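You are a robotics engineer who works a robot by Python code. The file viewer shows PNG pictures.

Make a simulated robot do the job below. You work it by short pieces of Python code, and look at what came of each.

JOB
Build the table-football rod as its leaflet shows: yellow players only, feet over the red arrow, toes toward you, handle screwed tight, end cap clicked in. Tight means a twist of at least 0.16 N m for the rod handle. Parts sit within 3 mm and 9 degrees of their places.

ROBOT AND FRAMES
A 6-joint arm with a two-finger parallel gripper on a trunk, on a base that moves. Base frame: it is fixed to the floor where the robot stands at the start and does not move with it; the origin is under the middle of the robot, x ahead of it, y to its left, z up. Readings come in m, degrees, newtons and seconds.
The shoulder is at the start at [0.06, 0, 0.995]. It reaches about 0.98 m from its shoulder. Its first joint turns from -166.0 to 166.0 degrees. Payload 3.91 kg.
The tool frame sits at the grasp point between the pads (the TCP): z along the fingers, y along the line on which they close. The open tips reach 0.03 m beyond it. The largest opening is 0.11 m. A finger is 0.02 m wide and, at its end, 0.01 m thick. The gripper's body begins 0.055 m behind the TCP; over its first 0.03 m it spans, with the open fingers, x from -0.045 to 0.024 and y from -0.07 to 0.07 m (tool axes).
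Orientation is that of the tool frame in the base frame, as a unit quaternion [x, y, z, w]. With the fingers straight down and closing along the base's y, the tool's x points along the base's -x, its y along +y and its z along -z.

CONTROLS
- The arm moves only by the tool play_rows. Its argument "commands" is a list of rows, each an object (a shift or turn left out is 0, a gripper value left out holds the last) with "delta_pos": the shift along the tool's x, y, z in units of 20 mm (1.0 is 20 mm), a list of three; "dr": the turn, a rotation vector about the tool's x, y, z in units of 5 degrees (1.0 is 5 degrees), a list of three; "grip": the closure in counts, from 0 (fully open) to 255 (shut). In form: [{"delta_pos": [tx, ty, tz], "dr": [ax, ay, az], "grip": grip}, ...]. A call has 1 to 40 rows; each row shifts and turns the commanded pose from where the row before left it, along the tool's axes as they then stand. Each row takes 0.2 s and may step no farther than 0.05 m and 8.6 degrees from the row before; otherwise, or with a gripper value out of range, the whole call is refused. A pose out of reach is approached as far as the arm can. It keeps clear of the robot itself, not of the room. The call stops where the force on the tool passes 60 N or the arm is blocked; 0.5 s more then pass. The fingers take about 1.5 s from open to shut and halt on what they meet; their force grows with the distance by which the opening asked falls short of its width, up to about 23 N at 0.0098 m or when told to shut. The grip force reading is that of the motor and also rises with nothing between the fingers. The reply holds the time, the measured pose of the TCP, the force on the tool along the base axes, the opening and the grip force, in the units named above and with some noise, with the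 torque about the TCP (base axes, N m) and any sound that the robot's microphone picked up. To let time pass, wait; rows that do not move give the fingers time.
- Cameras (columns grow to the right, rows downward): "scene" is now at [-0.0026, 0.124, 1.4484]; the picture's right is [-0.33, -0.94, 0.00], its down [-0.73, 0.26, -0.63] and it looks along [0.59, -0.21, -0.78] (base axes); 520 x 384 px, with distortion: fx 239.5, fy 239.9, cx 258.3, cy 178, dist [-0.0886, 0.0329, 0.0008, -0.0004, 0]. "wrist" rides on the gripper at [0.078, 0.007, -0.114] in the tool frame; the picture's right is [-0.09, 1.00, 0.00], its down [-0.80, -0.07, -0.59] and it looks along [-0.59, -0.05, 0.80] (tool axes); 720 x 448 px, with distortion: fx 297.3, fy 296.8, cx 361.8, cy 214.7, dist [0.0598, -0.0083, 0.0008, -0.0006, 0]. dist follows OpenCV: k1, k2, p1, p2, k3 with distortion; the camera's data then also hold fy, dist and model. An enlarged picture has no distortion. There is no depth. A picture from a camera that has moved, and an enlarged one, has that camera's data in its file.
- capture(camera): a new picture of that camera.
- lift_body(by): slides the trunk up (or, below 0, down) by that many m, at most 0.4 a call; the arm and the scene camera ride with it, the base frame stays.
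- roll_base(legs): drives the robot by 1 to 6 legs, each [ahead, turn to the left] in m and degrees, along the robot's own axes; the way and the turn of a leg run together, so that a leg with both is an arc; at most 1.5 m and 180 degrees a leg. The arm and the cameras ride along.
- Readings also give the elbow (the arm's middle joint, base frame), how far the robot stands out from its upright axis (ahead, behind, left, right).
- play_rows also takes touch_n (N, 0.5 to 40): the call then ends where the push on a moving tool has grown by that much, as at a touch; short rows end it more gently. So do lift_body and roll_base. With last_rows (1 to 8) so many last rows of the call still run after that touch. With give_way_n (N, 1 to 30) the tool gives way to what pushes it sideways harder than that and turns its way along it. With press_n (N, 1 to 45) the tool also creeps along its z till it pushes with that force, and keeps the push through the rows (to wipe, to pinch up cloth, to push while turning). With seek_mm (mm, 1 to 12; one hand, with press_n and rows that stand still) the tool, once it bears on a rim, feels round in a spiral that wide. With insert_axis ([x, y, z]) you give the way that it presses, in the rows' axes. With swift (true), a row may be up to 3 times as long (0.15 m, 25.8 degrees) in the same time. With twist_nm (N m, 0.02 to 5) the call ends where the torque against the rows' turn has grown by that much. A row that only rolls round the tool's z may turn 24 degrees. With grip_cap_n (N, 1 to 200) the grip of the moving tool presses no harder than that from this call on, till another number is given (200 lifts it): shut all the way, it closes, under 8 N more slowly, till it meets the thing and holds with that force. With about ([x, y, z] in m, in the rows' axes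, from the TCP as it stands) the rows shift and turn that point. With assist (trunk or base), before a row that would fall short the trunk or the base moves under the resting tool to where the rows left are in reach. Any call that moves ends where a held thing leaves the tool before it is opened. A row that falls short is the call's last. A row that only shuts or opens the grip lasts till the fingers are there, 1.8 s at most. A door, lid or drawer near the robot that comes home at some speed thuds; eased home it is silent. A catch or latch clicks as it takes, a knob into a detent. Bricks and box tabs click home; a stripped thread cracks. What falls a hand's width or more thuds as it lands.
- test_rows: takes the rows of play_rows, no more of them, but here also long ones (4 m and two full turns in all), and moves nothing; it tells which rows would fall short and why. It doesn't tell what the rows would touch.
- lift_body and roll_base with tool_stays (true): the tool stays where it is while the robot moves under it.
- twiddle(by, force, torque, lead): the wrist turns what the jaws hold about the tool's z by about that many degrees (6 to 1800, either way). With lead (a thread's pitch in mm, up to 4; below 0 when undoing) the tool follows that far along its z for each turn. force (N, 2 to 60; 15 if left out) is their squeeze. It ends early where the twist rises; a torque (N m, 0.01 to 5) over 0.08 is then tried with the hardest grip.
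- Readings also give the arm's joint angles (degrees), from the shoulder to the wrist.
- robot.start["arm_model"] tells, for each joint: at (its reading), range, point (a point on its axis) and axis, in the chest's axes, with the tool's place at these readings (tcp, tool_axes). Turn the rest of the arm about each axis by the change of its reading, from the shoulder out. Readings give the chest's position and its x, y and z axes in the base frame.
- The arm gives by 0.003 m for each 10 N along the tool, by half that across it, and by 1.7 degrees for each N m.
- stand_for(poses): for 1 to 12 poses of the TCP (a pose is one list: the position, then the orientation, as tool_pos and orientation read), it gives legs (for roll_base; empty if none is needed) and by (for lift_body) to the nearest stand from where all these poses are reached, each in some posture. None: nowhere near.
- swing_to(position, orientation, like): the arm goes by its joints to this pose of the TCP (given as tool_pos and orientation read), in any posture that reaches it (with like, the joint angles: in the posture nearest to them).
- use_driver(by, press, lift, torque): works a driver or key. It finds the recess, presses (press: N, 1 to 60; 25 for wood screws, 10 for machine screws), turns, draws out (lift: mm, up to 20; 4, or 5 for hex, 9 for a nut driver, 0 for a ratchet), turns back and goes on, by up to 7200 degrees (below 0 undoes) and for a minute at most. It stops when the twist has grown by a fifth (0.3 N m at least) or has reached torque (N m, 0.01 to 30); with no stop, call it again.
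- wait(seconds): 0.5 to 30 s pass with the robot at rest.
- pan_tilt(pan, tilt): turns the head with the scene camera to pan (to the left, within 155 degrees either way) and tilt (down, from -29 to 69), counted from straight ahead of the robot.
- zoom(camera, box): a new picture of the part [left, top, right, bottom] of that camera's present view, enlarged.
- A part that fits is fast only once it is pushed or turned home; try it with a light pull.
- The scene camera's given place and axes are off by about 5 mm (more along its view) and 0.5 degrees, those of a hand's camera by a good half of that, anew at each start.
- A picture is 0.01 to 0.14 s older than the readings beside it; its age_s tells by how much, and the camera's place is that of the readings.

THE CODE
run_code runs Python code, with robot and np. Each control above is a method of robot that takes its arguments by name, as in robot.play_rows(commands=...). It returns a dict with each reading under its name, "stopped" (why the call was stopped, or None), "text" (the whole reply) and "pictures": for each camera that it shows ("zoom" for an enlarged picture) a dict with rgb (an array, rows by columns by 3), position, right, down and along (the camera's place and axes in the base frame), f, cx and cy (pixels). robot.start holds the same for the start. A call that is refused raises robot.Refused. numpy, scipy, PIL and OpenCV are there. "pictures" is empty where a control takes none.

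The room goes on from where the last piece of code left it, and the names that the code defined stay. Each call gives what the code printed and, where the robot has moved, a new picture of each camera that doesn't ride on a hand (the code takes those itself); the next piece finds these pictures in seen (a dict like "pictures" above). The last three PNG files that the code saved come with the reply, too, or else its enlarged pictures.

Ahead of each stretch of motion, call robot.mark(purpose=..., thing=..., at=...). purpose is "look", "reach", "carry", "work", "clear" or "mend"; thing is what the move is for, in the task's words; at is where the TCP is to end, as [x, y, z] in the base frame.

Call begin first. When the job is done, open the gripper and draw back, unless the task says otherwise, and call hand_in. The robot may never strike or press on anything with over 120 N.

Request:
begin()

```text
The code runs in /workdir/runs/start0.
time_s: 0.0
tool_pos: [0.3345, 0.2712, 1.1252]
orientation: [0.0, 1.0, 0.0, 0.0]
contact_force: [0.0, -0.1, -0.5]
moment: [-0.02, -0.03, -0.03]
finger_gap: 0.1099
finger_force: 0.0
joint angles: [-44.6, -2.8, 0.0, 108.8, 0.0, 73.9, 44.6]
elbow: [0.0721, 0.0132, 1.3977]
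trunk travel left (down, up): [-0.42, 0.19]
robot x, y, heading: [0.0021, -0.0007, 0.1]
stands out: [0.389, 0.26, 0.34, 0.263]
chest position: [-0.0, 0.0004, 0.9956]
chest axes: [[1.0, 0.0, 0.0], [0.0, 1.0, 0.0], [0.0, 0.0, 1.0]]
head pan, tilt: [-19.5, 51.0]
at 0 s; pictures: scene
```

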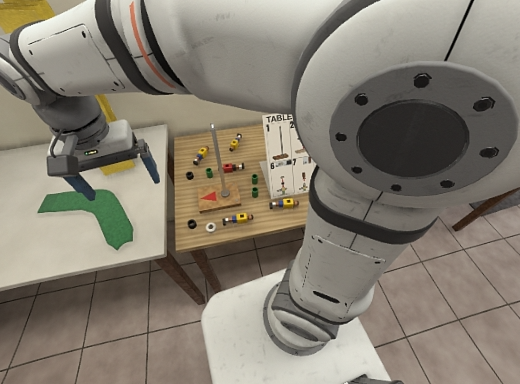

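```python
print(robot.start['text'])
print(robot.start['arm_model'])
from PIL import Image
def save(p,name):
    Image.fromarray(p['rgb']).save(name)
r=robot.zoom(camera='scene',box=[165,105,325,245])
p=r['pictures']['zoom']; print({k:v for k,v in p.items() if k!='rgb'}, p['rgb'].shape)
save(p,'a.png')
r=robot.zoom(camera='scene',box=[250,108,330,208]);save(r['pictures']['zoom'],'b.png')
r=robot.capture(camera='wrist');save(r['pictures']['wrist'],'c.png')
print(r['text'])
print({k:v for k,v in r['pictures']['wrist'].items() if k!='rgb'})
```

```text
time_s: 0.0
tool_pos: [0.3345, 0.2712, 1.1252]
orientation: [0.0, 1.0, 0.0, 0.0]
contact_force: [0.0, -0.1, -0.5]
moment: [-0.02, -0.03, -0.03]
finger_gap: 0.1099
finger_force: 0.0
joint angles: [-44.6, -2.8, 0.0, 108.8, 0.0, 73.9, 44.6]
elbow: [0.0721, 0.0132, 1.3977]
trunk travel left (down, up): [-0.42, 0.19]
robot x, y, heading: [0.0021, -0.0007, 0.1]
stands out: [0.389, 0.26, 0.34, 0.263]
chest position: [-0.0, 0.0004, 0.9956]
chest axes: [[1.0, 0.0, 0.0], [0.0, 1.0, 0.0], [0.0, 0.0, 1.0]]
head pan, tilt: [-19.5, 51.0]
{'at': [-44.62, -2.75, 0.0, 108.81, 0.0, 73.95, 44.62], 'range': [[-164.0, 164.0], [-84.0, 118.0], [0.0, 0.0], [2.0, 147.0], [-164.0, 164.0], [-115.0, 115.0], [-172.0, 172.0]], 'point': [[0.06, 0.0, -0.1598], [0.06, 0.0, 0.0002], [0.0559, -0.0041, 0.12], [0.0732, 0.013, 0.4015], [0.1616, 0.1002, 0.4051], [0.3337, 0.2701, 0.3355], [0.3337, 0.2701, 0.2655]], 'axis': [[0.0, 0.0, -1.0], [-0.7024, 0.7118, 0.0], [0.0, 0.0, 0.0], [-0.7024, 0.7118, 0.0], [0.684, 0.675, -0.2765], [-0.7024, 0.7118, 0.0], [0.0, 0.0, -1.0]], 'slides': [False, False, False, False, False, False, False], 'tcp': [0.3337, 0.2701, 0.1305], 'tool_axes': [[-1.0, 0.0, 0.0], [0.0, 1.0, 0.0], [0.0, 0.0, -1.0]]}
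{'position': array([-0.0026,  0.124 ,  1.4484]), 'right': array([-3.331e-01, -9.429e-01,  1.000e-04]), 'down': array([-0.7324,  0.2587, -0.6298]), 'along': array([ 0.5938, -0.2098, -0.7767]), 'f': 647.4, 'cx': 297.0, 'cy': 201.2, 'age_s': 0.039} (385, 520, 3)
taken
{'position': array([0.2548, 0.276 , 1.2394]), 'right': array([ 8.760e-02,  9.961e-01, -8.000e-04]), 'down': array([ 0.801 , -0.07  ,  0.5946]), 'along': array([ 0.5922, -0.0528, -0.8041]), 'f': 297.3, 'cx': 361.8, 'cy': 214.7, 'fy': 296.8, 'dist': array([ 0.0598, -0.0083,  0.0008, -0.0006,  0.    ]), 'model': 'radial', 'age_s': 0.033}
at 0 s; pictures: a.png, b.png, c.png
```

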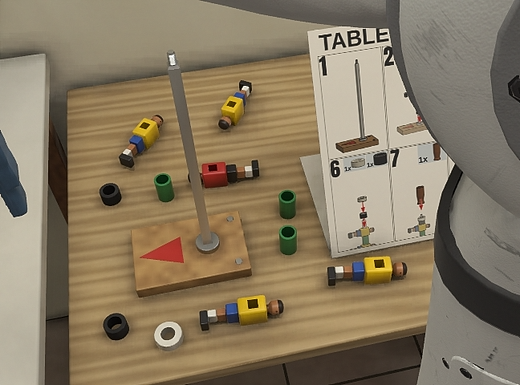

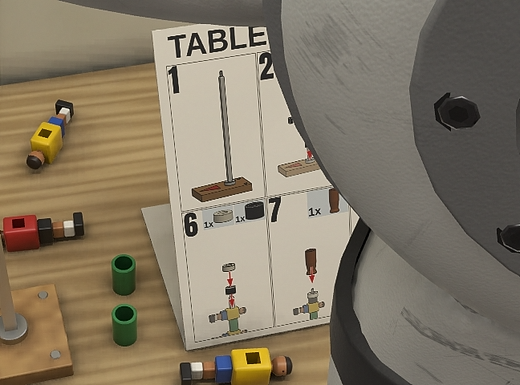

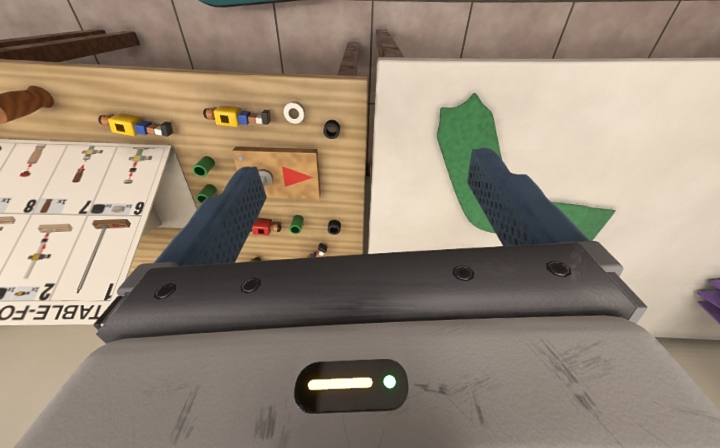

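```python
def zz(cam,box,name,flip=False,scale=1):
    r=robot.zoom(camera=cam,box=box);p=r['pictures']['zoom']
    im=Image.fromarray(p['rgb'])
    if flip: im=im.rotate(180)
    if scale!=1: im=im.resize((int(im.width*scale),int(im.height*scale)),Image.LANCZOS)
    im.save(name); return p
zz('wrist',[0,130,180,330],'a.png',True,2)
zz('wrist',[0,50,180,160],'b.png',True)
zz('scene',[258,135,318,200],'c.png',False,2)
```

```text
at 0 s; pictures: a.png, b.png, c.png
```

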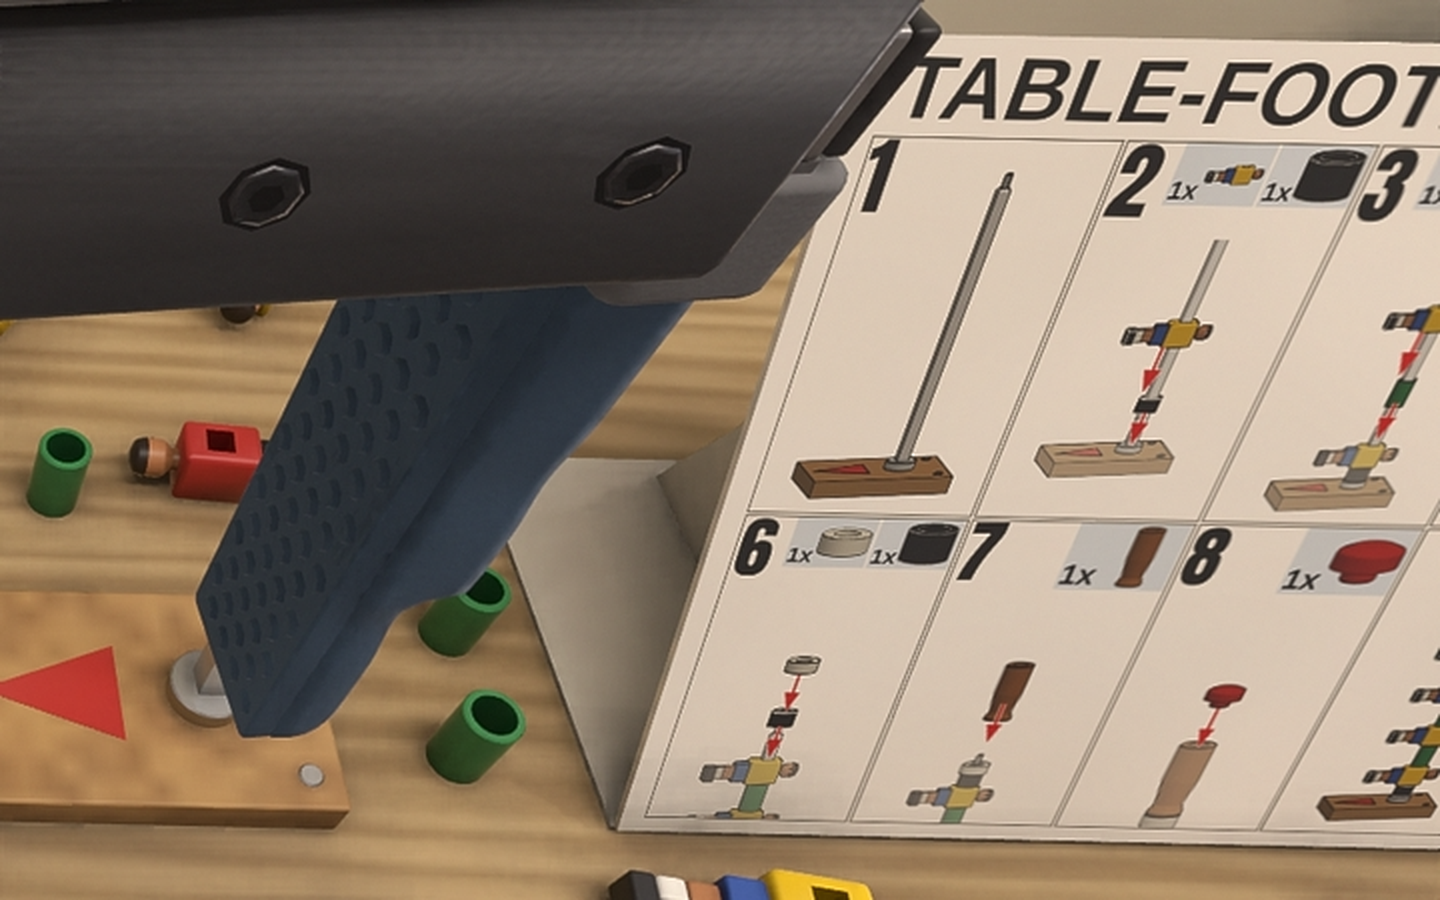

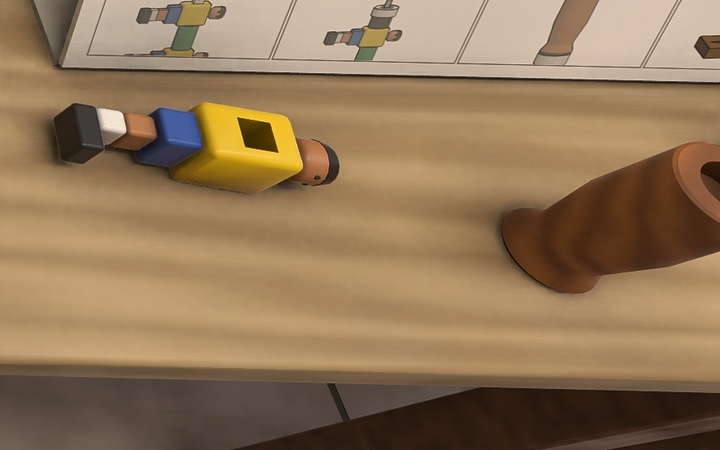

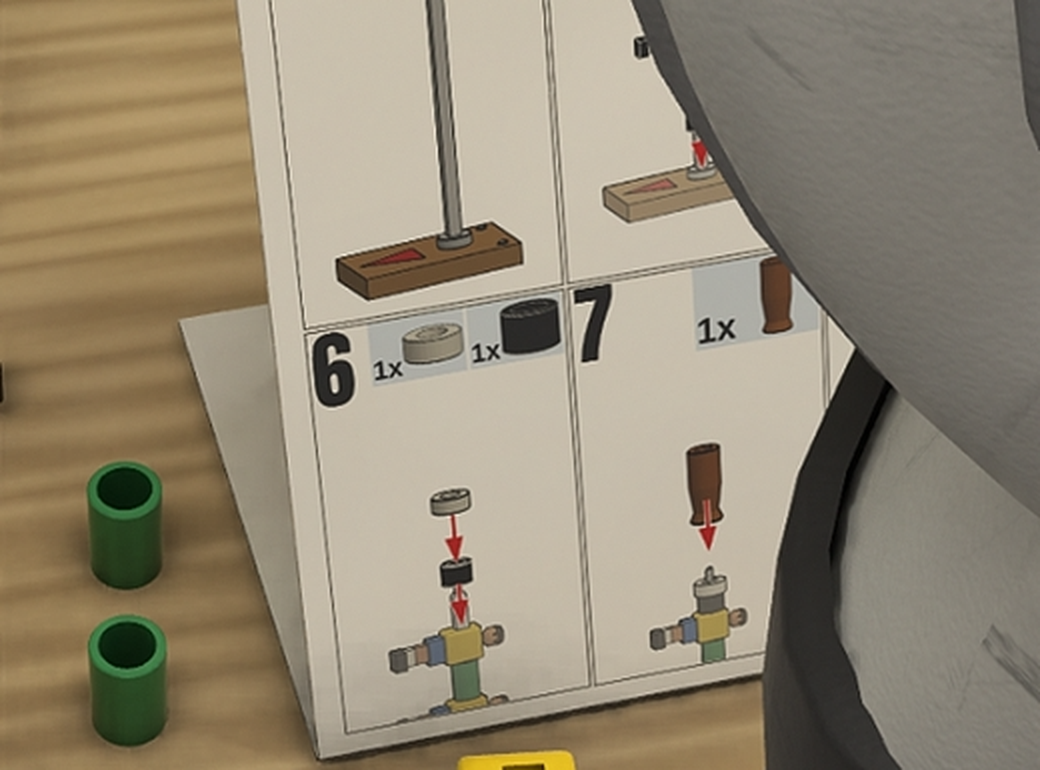

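```python
import cv2
from scipy.spatial.transform import Rotation as Rot
def ray(p,u,v):
    f=p['f'];fy=p.get('fy',f)
    if 'dist' in p and p['dist'] is not None:
        K=np.array([[f,0,p['cx']],[0,fy,p['cy']],[0,0,1.]])
        x,y=cv2.undistortPoints(np.array([[[u,v]]],float),K,np.array(p['dist'],float))[0,0]
    else: x,y=(u-p['cx'])/f,(v-p['cy'])/fy
    d=np.array(p['right'])*x+np.array(p['down'])*y+np.array(p['along'])
    return np.array(p['position'],float),d/np.linalg.norm(d)
def onz(p,u,v,z):
    o,d=ray(p,u,v);return o+d*(z-o[2])/d[2]
def proj(p,X):
    X=np.array(X,float)-np.array(p['position'])
    x,y,z=X@np.array(p['right']),X@np.array(p['down']),X@np.array(p['along'])
    x,y=x/z,y/z
    if 'dist' in p and p['dist'] is not None:
        k1,k2,p1,p2,k3=p['dist'];r2=x*x+y*y;k=1+k1*r2+k2*r2*r2+k3*r2**3
        x,y=x*k+2*p1*x*y+p2*(r2+2*x*x),y*k+p1*(r2+2*y*y)+2*p2*x*y
    return np.array([p['f']*x+p['cx'],p.get('fy',p['f'])*y+p['cy']])
def tri(*rays):
    A=np.zeros((3,3));b=np.zeros(3)
    for o,d in rays:
        M=np.eye(3)-np.outer(d,d);A+=M;b+=M@o
    X=np.linalg.solve(A,b)
    return X,[float(np.linalg.norm(np.cross(X-o,d))) for o,d in rays]
np.set_printoptions(precision=4,suppress=True)
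S1=zz('scene',[180,170,260,240],'a.png',False,2)
W1=zz('wrist',[190,85,370,205],'b.png',False,2)
S2=zz('scene',[180,115,260,185],'c.png',False,2)
print(S1['rgb'].shape,W1['rgb'].shape,S2['rgb'].shape)
```

```text
(385, 520, 3) (450, 720, 3) (385, 520, 3)
at 0 s; pictures: a.png, b.png, c.png
```

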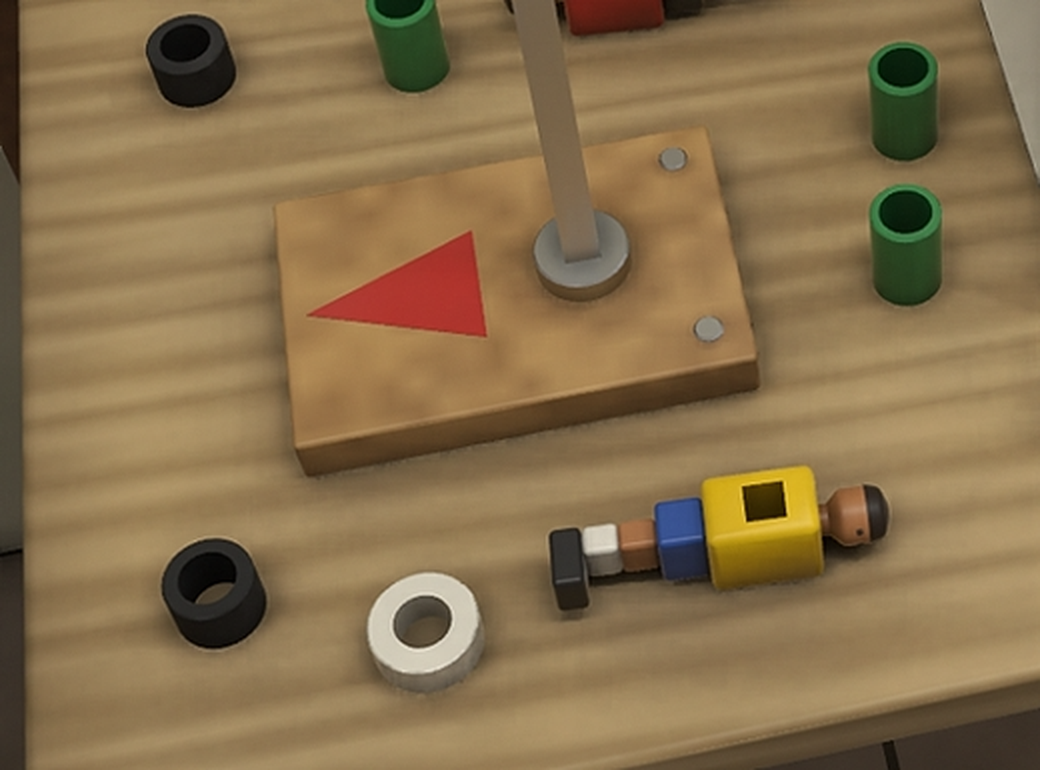

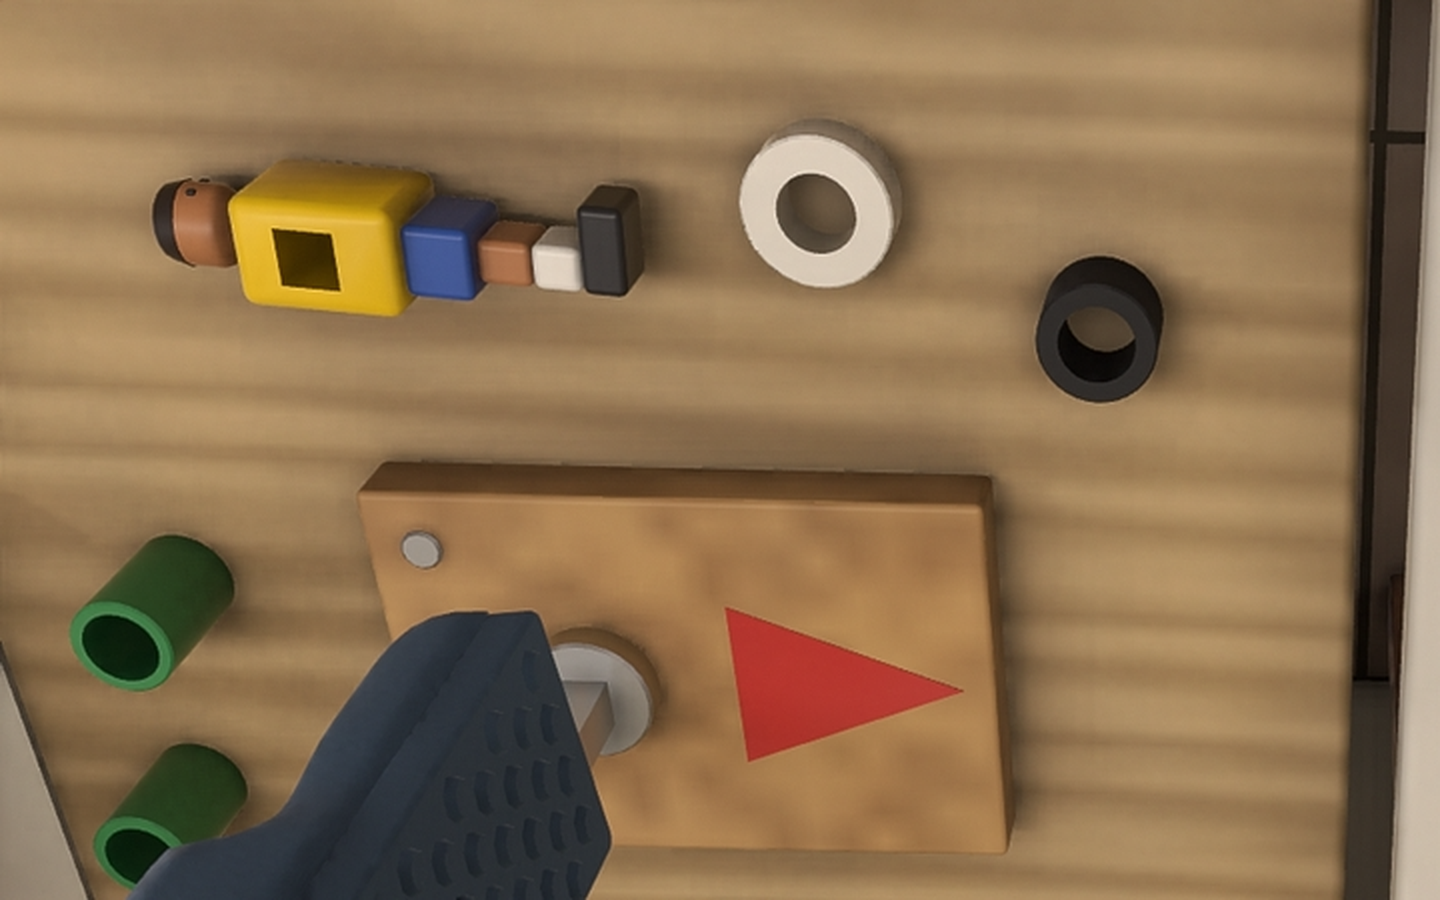

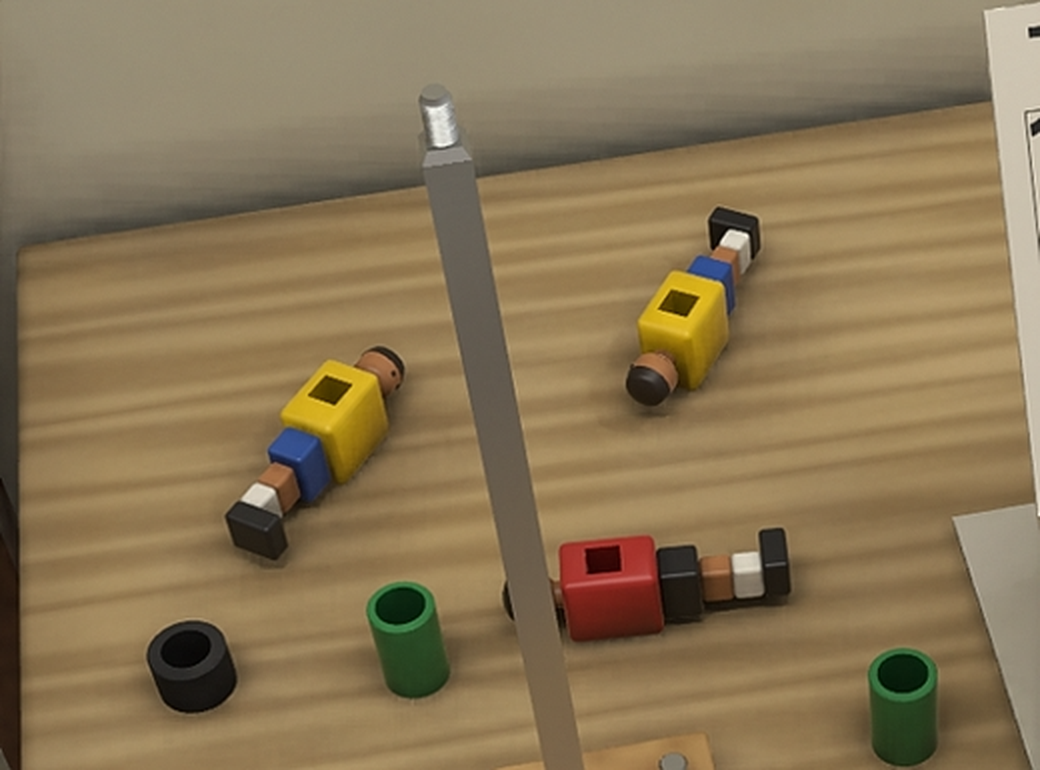

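```python
pairs={'arrowtip':((306,315),(963,690)),'arrN':((487,337),(725,607)),'arrF':((471,230),(748,761)),'screwN':((708,328),(421,550)),
'white':((424,622),(817,211)),'black1':((210,578),(1097,343)),'greenN':((906,210),(120,646)),'hole1':((765,500),(307,260)),
'baseNLtop':((297,447),(984,507)),'baseNRtop':((756,359),(359,492)),'baseFLtop':((275,206),(1007,852)),'baseNLbot':((305,476),(991,477)),'baseNRbot':((759,386),(383,462))}
P={}
for k,(a,b) in pairs.items():
    X,e=tri(ray(S1,a[0]/2,a[1]/2),ray(W1,b[0]/2,b[1]/2));P[k]=X;print(k,X,np.round(e,4))
```

```text
arrowtip [0.5274 0.1596 0.7319] [0.0032 0.0032]
arrN [0.4983 0.1051 0.7329] [0.0033 0.0033]
arrF [0.5417 0.1005 0.7344] [0.0034 0.0034]
screwN [0.4751 0.0362 0.7364] [0.0032 0.0032]
white [0.4073 0.1472 0.7238] [0.0024 0.0024]
black1 [0.4429 0.2064 0.726 ] [0.0024 0.0024]
greenN [ 0.4856 -0.0361  0.7548] [0.0028 0.0028]
hole1 [0.4009 0.0386 0.7466] [0.0027 0.0027]
baseNLtop [0.4817 0.1724 0.7251] [0.0026 0.0026]
baseNRtop [0.4607 0.0243 0.7325] [0.0031 0.0031]
baseFLtop [0.5794 0.1615 0.7279] [0.0037 0.0037]
baseNLbot [0.4802 0.1728 0.7102] [0.0029 0.0029]
baseNRbot [0.4608 0.0242 0.7155] [0.0028 0.0028]
at 0 s; pictures: none, as the robot has not moved
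```

```python
SC0=robot.capture(camera='scene')['pictures']['scene']
WC0=robot.capture(camera='wrist')['pictures']['wrist']
print(proj(SC0,[0.2548,0.276,1.2394]),proj(SC0,[0.3345,0.2712,1.1252]))
G1=zz('scene',[0,70,190,210],'a.png',False,2)
for z in [1.0,1.02,1.04,1.06]: print(onz(S2,434/2,93/2,z))
print('rodbase',onz(S1,581/2,250/2,0.74))
for n,uv,z in [('p3',(330,390),.747),('p4',(679,303),.747),('red',(603,559),.747),('gF',(401,604),.753),('gM',(903,671),.753),('b2',(187,648),.733),('tblFL',(20,248),.715),('tblF',(985,103),.715),('leafback',(953,518),.715)]:
    print(n,onz(S2,uv[0]/2,uv[1]/2,z))
W2=zz('wrist',[0,130,240,335],'b.png',False,2)
S3=zz('scene',[240,105,330,215],'c.png',False,2)
```

```text
[ 72.9867 163.8949] [119.0395 175.1473]
[0.5853 0.0634 1.    ]
[0.5591 0.0661 1.02  ]
[0.5329 0.0688 1.04  ]
[0.5066 0.0715 1.06  ]
rodbase [0.5133 0.0694 0.74  ]
p3 [0.753  0.1059 0.747 ]
p4 [ 0.7556 -0.0336  0.747 ]
red [0.6337 0.0295 0.747 ]
gF [0.6313 0.1031 0.753 ]
gM [ 0.5431 -0.0544  0.753 ]
b2 [0.6545 0.1794 0.733 ]
tblFL [0.9153 0.2117 0.715 ]
tblF [ 0.8705 -0.2046  0.715 ]
leafback [ 0.6385 -0.1069  0.715 ]
at 0 s; pictures: a.png, b.png, c.png
```

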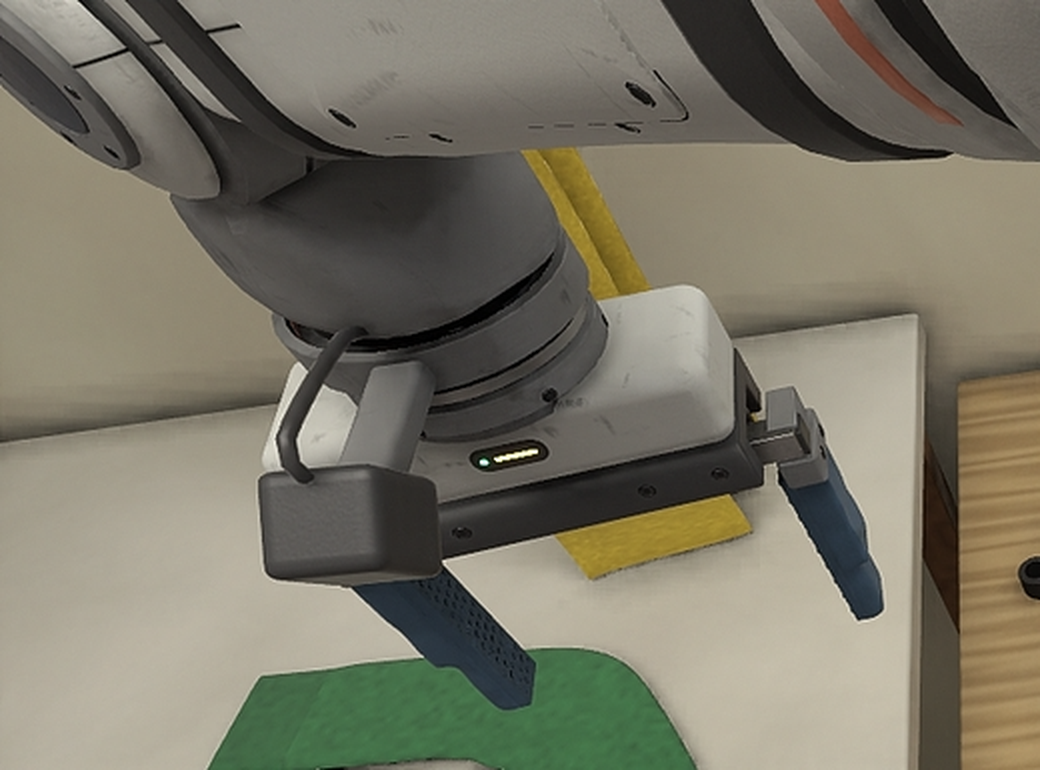

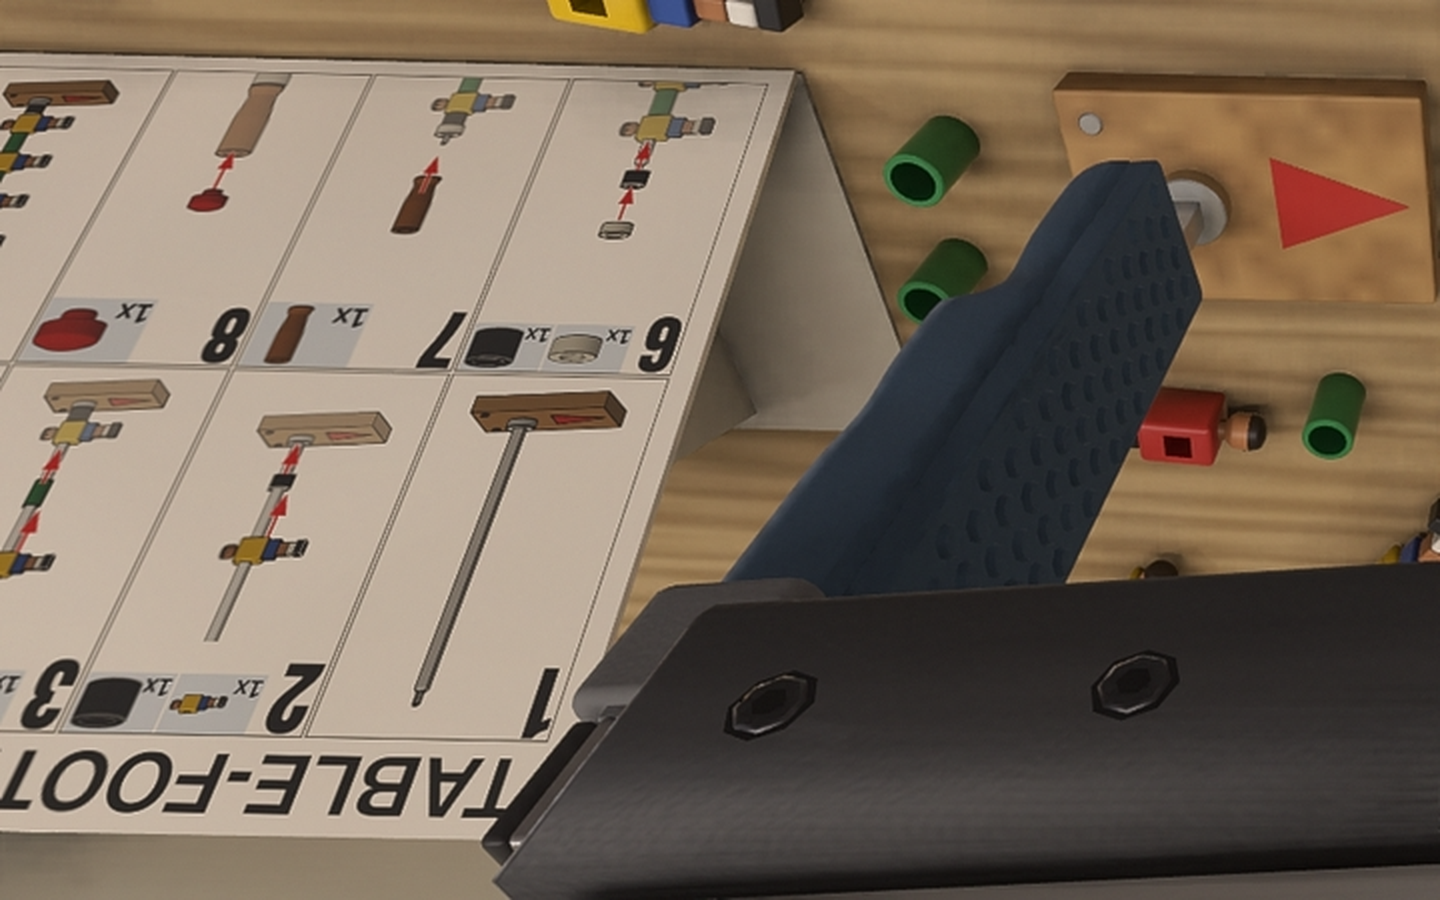

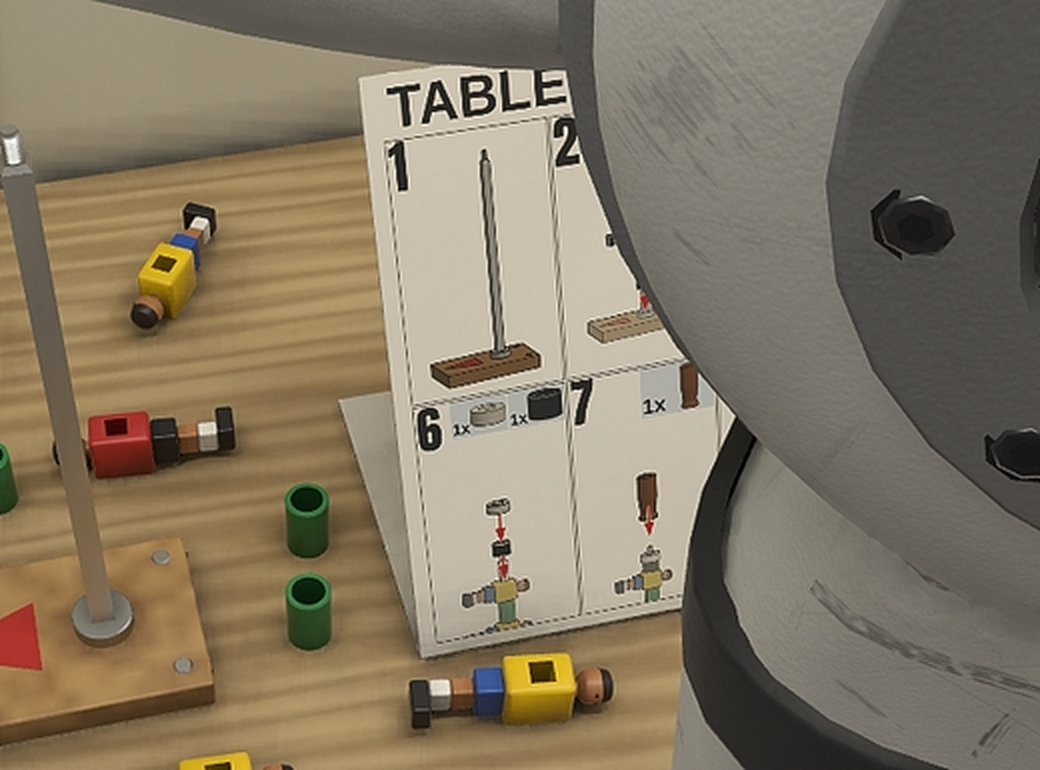

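```python
for k,(a,b) in {'p1corner':((384,142),(549,741)),'leafBL':((420,658),(800,71)),'mid':((411,405),(668,379)),'red':((116,427),(1178,446)),'gM':((306,497),(924,301))}.items():
    print(k,tri(ray(S3,a[0]/2,a[1]/2),ray(W2,b[0]/2,b[1]/2)))
print('p2',onz(S3,542/2,672/2,.747),onz(S3,420/2,697/2,.74))
print([onz(S3,359/2,78/2,z) for z in (0.95,0.97,0.99)])
print('white table', tri(ray(SC0,166,257),ray(WC0,377,59)), 'cloth',tri(ray(SC0,38,212),ray(WC0,615,210)))
print('handle base',onz(WC0,42,97,0.715))
AM=robot.start['arm_model']
q0=np.array(AM['at']);PT=np.array(AM['point']);AX=np.array(AM['axis']);RG=np.array(AM['range'])
CH=np.array([0,0.0004,0.9956])
def fk(q,chest=None,pts=False):
    chest=CH if chest is None else chest
    R=np.eye(3);t=np.zeros(3);out=[]
    for i in range(7):
        out.append(R@PT[i]+t+chest)
        if i==2: continue
        a=AX[i]/np.linalg.norm(AX[i])
        Ri=Rot.from_rotvec(a*np.radians(q[i]-q0[i])).as_matrix()
        t=t+R@(PT[i]-Ri@PT[i]);R=R@Ri
    p=R@np.array(AM['tcp'])+t+chest;Rt=R@np.array(AM['tool_axes']).T
    return (p,Rt,np.array(out)) if pts else (p,Rt)
from scipy.optimize import least_squares
IDX=[0,1,3,4,5,6]
def ik(p,R,seed=None,chest=None):
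    seed=q0 if seed is None else np.array(seed,float)
    def f(x):
        q=np.zeros(7);q[IDX]=x;pp,RR=fk(q,chest)
        return np.r_[(pp-p)*5,Rot.from_matrix(RR@R.T).as_rotvec()]
    s=least_squares(f,seed[IDX],method='lm');q=np.zeros(7);q[IDX]=s.x
    return q,s.cost
def ori(psi,a,top=True):
    # heading psi (hand->part), tilt a from straight down; camera on top if top
    h=np.array([np.cos(np.radians(psi)),np.sin(np.radians(psi)),0]);a=np.radians(a);up=np.array([0,0,1.])
    z=h*np.sin(a)-up*np.cos(a);x=h*np.cos(a)+up*np.sin(a)
    if not top:x=-x
    return np.c_[x,np.cross(z,x),z]
for n,p,psi in [('b1',[.443,.206,.735],-98),('top',[.513,.07,1.08],-98),('bot',[.513,.07,.76],-98),('p1',[.40,.04,.735],-107),('p2',[.37,-.15,.735],-107),('p3',[.753,.106,.735],-45),('p4h',[.756,-.034,.735],-40),('gN',[.485,-.036,.74],-25),('gM',[.543,-.054,.74],-25),('gF',[.63,.103,.74],-80),('b2',[.654,.18,.735],-80),('tophead',[.513,.07,1.08],82)]:
    for a in (45,55):
        R=ori(psi,a);q,c=ik(np.array(p)-R[:,2]*0.02,R,[-20,40,0,90,-50 if psi<0 else 50,60,-70 if psi<0 else 70]);print(n,a,np.round(q),round(c,6))
```

```text
p1corner (array([ 0.5751, -0.1052,  0.9604]), [0.002966941606622995, 0.0029669416066227315])
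leafBL (array([ 0.4494, -0.0859,  0.7178]), [0.002830107377597909, 0.0028301073775978637])
mid (array([ 0.5125, -0.0995,  0.8466]), [0.0030445478329322274, 0.0030445478329321853])
red (array([0.6371, 0.0286, 0.7479]), [0.003569088121464149, 0.00356908812146429])
gM (array([ 0.5423, -0.0538,  0.7576]), [0.0018519327937711189, 0.0018519327937712184])
p2 [ 0.4   -0.131  0.747] [ 0.4108 -0.0693  0.74  ]
[array([ 0.6332, -0.1148,  0.95  ]), array([ 0.6077, -0.1052,  0.97  ]), array([ 0.5821, -0.0956,  0.99  ])]
white table (array([0.3309, 0.2931, 0.764 ]), [0.003264928590770658, 0.003264928590770654]) cloth (array([0.5918, 0.6726, 0.8132]), [0.0042435041956966095, 0.004243504195696827])
handle base [ 0.3584 -0.254   0.715 ]
b1 45 [-42.  53.   0. 100. -30.  67. -19.] 0.0
b1 55 [-44.  58.   0.  94. -31.  78. -17.] 0.0
top 45 [-26.  20.   0.  94. -36.  94. -49.] 0.0
top 55 [-28.  24.   0.  94. -42.  99. -47.] 0.0
bot 45 [-26.  49.   0. 104. -41.  63. -25.] 0.0
bot 55 [-28.  53.   0. 100. -44.  72. -22.] 0.0
p1 45 [-26.  46.   0. 121. -39.  54. -11.] 0.0
p1 55 [-29.  51.   0. 117. -40.  64.  -9.] 0.0
p2 45 [ -0.  43.   0. 134. -70.  46.  -4.] 0.0
p2 55 [ -4.  48.   0. 131. -69.  55.  -1.] 0.0
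p3 45 [-21.  60.   0.  83. -73.  42. -55.] 0.0
p3 55 [-23.  62.   0.  84. -85.  50. -43.] 0.0
p4h 45 [ -7.  56.   0.  93. -95.  31. -48.] 0.0
p4h 55 [  -9.   58.    0.   95. -110.   41.  -32.] 0.0
gN 45 [  -6.   41.    0.  146. -152.   51.    5.] 0.0
gN 55 [  -9.   48.    0.  147. -150.   68.    9.] 0.0
gM 45 [  -2.   42.    0.  137. -152.   44.   -1.] 0.0
gM 55 [  -4.   47.    0.  139. -153.   60.    3.] 0.0
gF 45 [-26.  57.   0.  87. -50.  62. -39.] 0.0
gF 55 [-28.  61.   0.  84. -56.  71. -35.] 0.0
b2 45 [-31.  64.   0.  72. -45.  70. -43.] 0.0
b2 55 [-33.  69.   0.  68. -50.  79. -40.] 0.0
tophead 45 [ 12.   9.   0. 110.  48.  72.  66.] 0.0
tophead 55 [ 15.  11.   0. 113.  57.  76.  58.] 0.0
at 0 s; pictures: none, as the robot has not moved
```

```python
S4=zz('scene',[140,225,200,275],'a.png',False,2)
W4=zz('wrist',[320,30,440,110],'b.png',False,1)
W5=zz('wrist',[80,130,660,448],'c.png',False,2)
print(G1['f'],W5['f'])
```

```text
606.3 387.0
at 0 s; pictures: a.png, b.png, c.png
```

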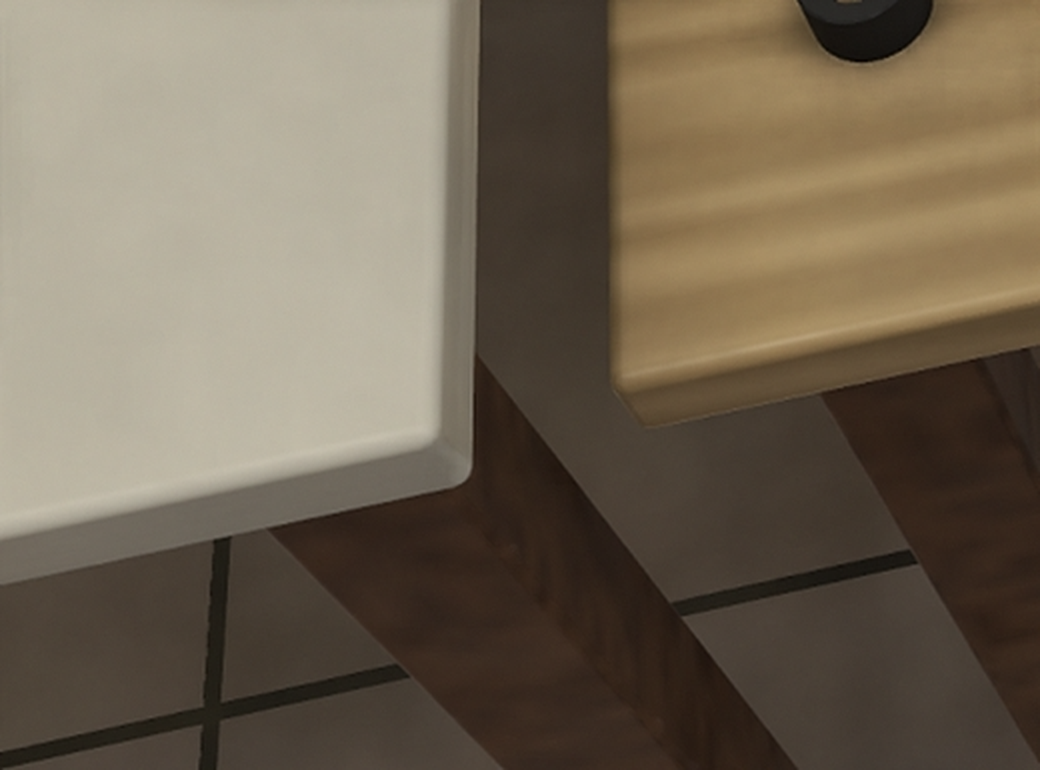

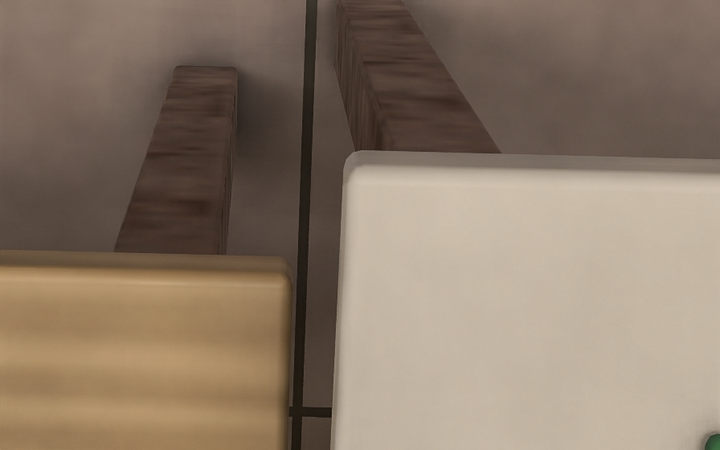

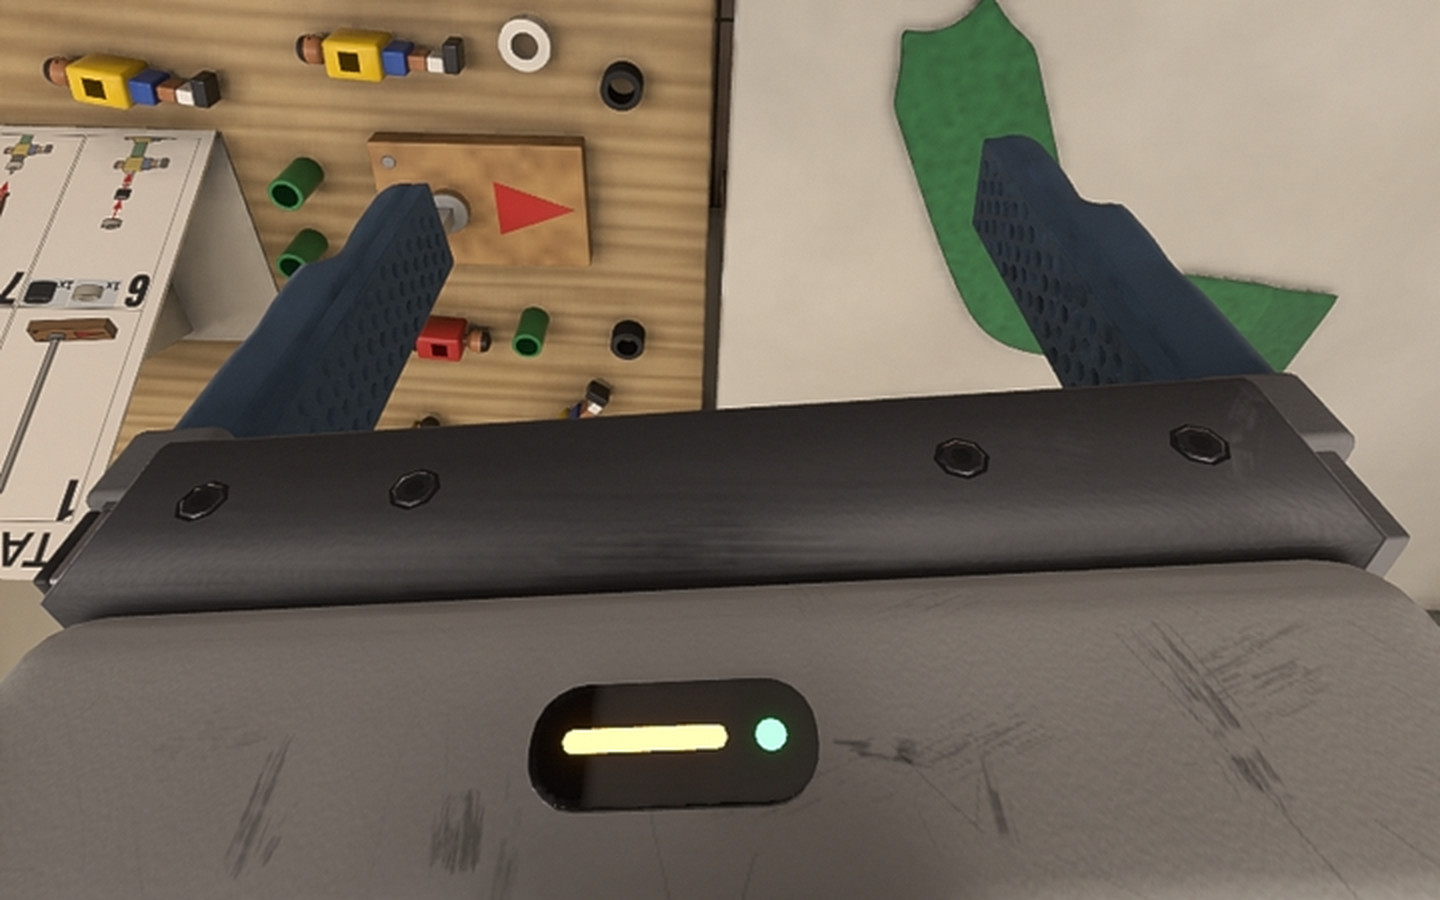

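```python
print('white corner',tri(ray(S4,437/2,440/2),ray(W4,349,183)))
print('wood corner',tri(ray(S4,620/2,385/2),ray(W4,287,280)))
T0p=np.array([0.3345,0.2712,1.1252]);T0R=Rot.from_quat([0,1,0,0]).as_matrix()
def toolray(p,u,v,tp,tR):
    o,d=ray(p,u,v);return tR.T@(o-tp),tR.T@d
def hit(r,ax,val):
    o,d=r;return o+d*(val-o[ax])/d[ax]
for n,uv,y in [('Ltip+',(428,184),-.055),('Ltip-',(453,262),-.055),('Rtip+',(984,139),.055),('Rtip-',(973,222),.055),('Lroot+',(268,432),-.055),('Lroot-',(375,428),-.055),('Rroot-',(1062,386),.055),('Rroot+',(1150,380),.055)]:
    print(n,hit(toolray(W5,uv[0]/2,uv[1]/2,T0p,T0R),1,y))
for n,a,b in [('screwR',(719,473),(203,499)),('screwR2',(646,491),(414,489)),('screwL2',(462,532),(961,457)),('led',(484,462),(771,734)),('tipR+',(862,618),(428,184)),('tipL+',(528,706),(984,139))]:
    X,e=tri(ray(G1,a[0]/2,a[1]/2),ray(W5,b[0]/2,b[1]/2));print(n,T0R.T@(X-T0p),e)
for uv in [(259,480),(268,577),(440,572),(434,482),(378,478),(378,583)]:
    print(hit(toolray(G1,uv[0]/2,uv[1]/2,T0p,T0R),2,-0.125))
for uv in [(733,430),(700,287),(762,484),(735,350),(610,320),(275,320)]:
    print([hit(toolray(G1,uv[0]/2,uv[1]/2,T0p,T0R),2,z) for z in (-0.06,-0.09,-0.12)])
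```

```text
white corner (array([0.3335, 0.2934, 0.7805]), [0.00271785498852904, 0.002717854988529034])
wood corner (array([0.372 , 0.2757, 0.7011]), [0.0016272530817678633, 0.0016272530817678656])
Ltip+ [ 0.0134 -0.055   0.0231]
Ltip- [-0.0048 -0.055   0.0227]
Rtip+ [0.0108 0.055  0.0286]
Rtip- [-0.0079  0.055   0.0283]
Lroot+ [ 0.0148 -0.055  -0.0459]
Lroot- [-0.0048 -0.055  -0.0259]
Rroot- [-0.0086  0.055  -0.0223]
Rroot+ [ 0.0103  0.055  -0.0419]
screwR [ 0.0301 -0.0443 -0.0671] [0.0021224298946843443, 0.002122429894684459]
screwR2 [ 0.0312 -0.0244 -0.0678] [0.0024645492946559523, 0.0024645492946561544]
screwL2 [ 0.0374  0.0204 -0.0733] [0.0025389644002581494, 0.002538964400258247]
led [ 0.0391  0.0042 -0.0945] [0.0012232090492581304, 0.0012232090492581124]
tipR+ [ 0.0125 -0.0562  0.0295] [0.002290916901097044, 0.0022909169010971063]
tipL+ [0.0062 0.0609 0.04  ] [0.002120064449014522, 0.00212006444901446]
[ 0.0697  0.0305 -0.125 ]
[ 0.1029  0.0224 -0.125 ]
[ 0.1135 -0.0119 -0.125 ]
[ 0.0836 -0.0071 -0.125 ]
[ 0.078   0.0051 -0.125 ]
[ 0.1125  0.0001 -0.125 ]
[array([ 0.0066, -0.0463, -0.06  ]), array([ 0.0443, -0.0578, -0.09  ]), array([ 0.0819, -0.0693, -0.12  ])]
[array([-0.0736, -0.0363, -0.06  ]), array([-0.0268, -0.0489, -0.09  ]), array([ 0.02  , -0.0616, -0.12  ])]
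[array([ 0.0342, -0.0543, -0.06  ]), array([ 0.0688, -0.0649, -0.09  ]), array([ 0.1033, -0.0755, -0.12  ])]
[array([-0.0338, -0.0474, -0.06  ]), array([ 0.0085, -0.0588, -0.09  ]), array([ 0.0508, -0.0702, -0.12  ])]
[array([-0.0645, -0.0074, -0.06  ]), array([-0.0188, -0.0234, -0.09  ]), array([ 0.027 , -0.0393, -0.12  ])]
[array([-0.1026,  0.1003, -0.06  ]), array([-0.0525,  0.0721, -0.09  ]), array([-0.0023,  0.0439, -0.12  ])]
at 0 s; pictures: none, as the robot has not moved
```

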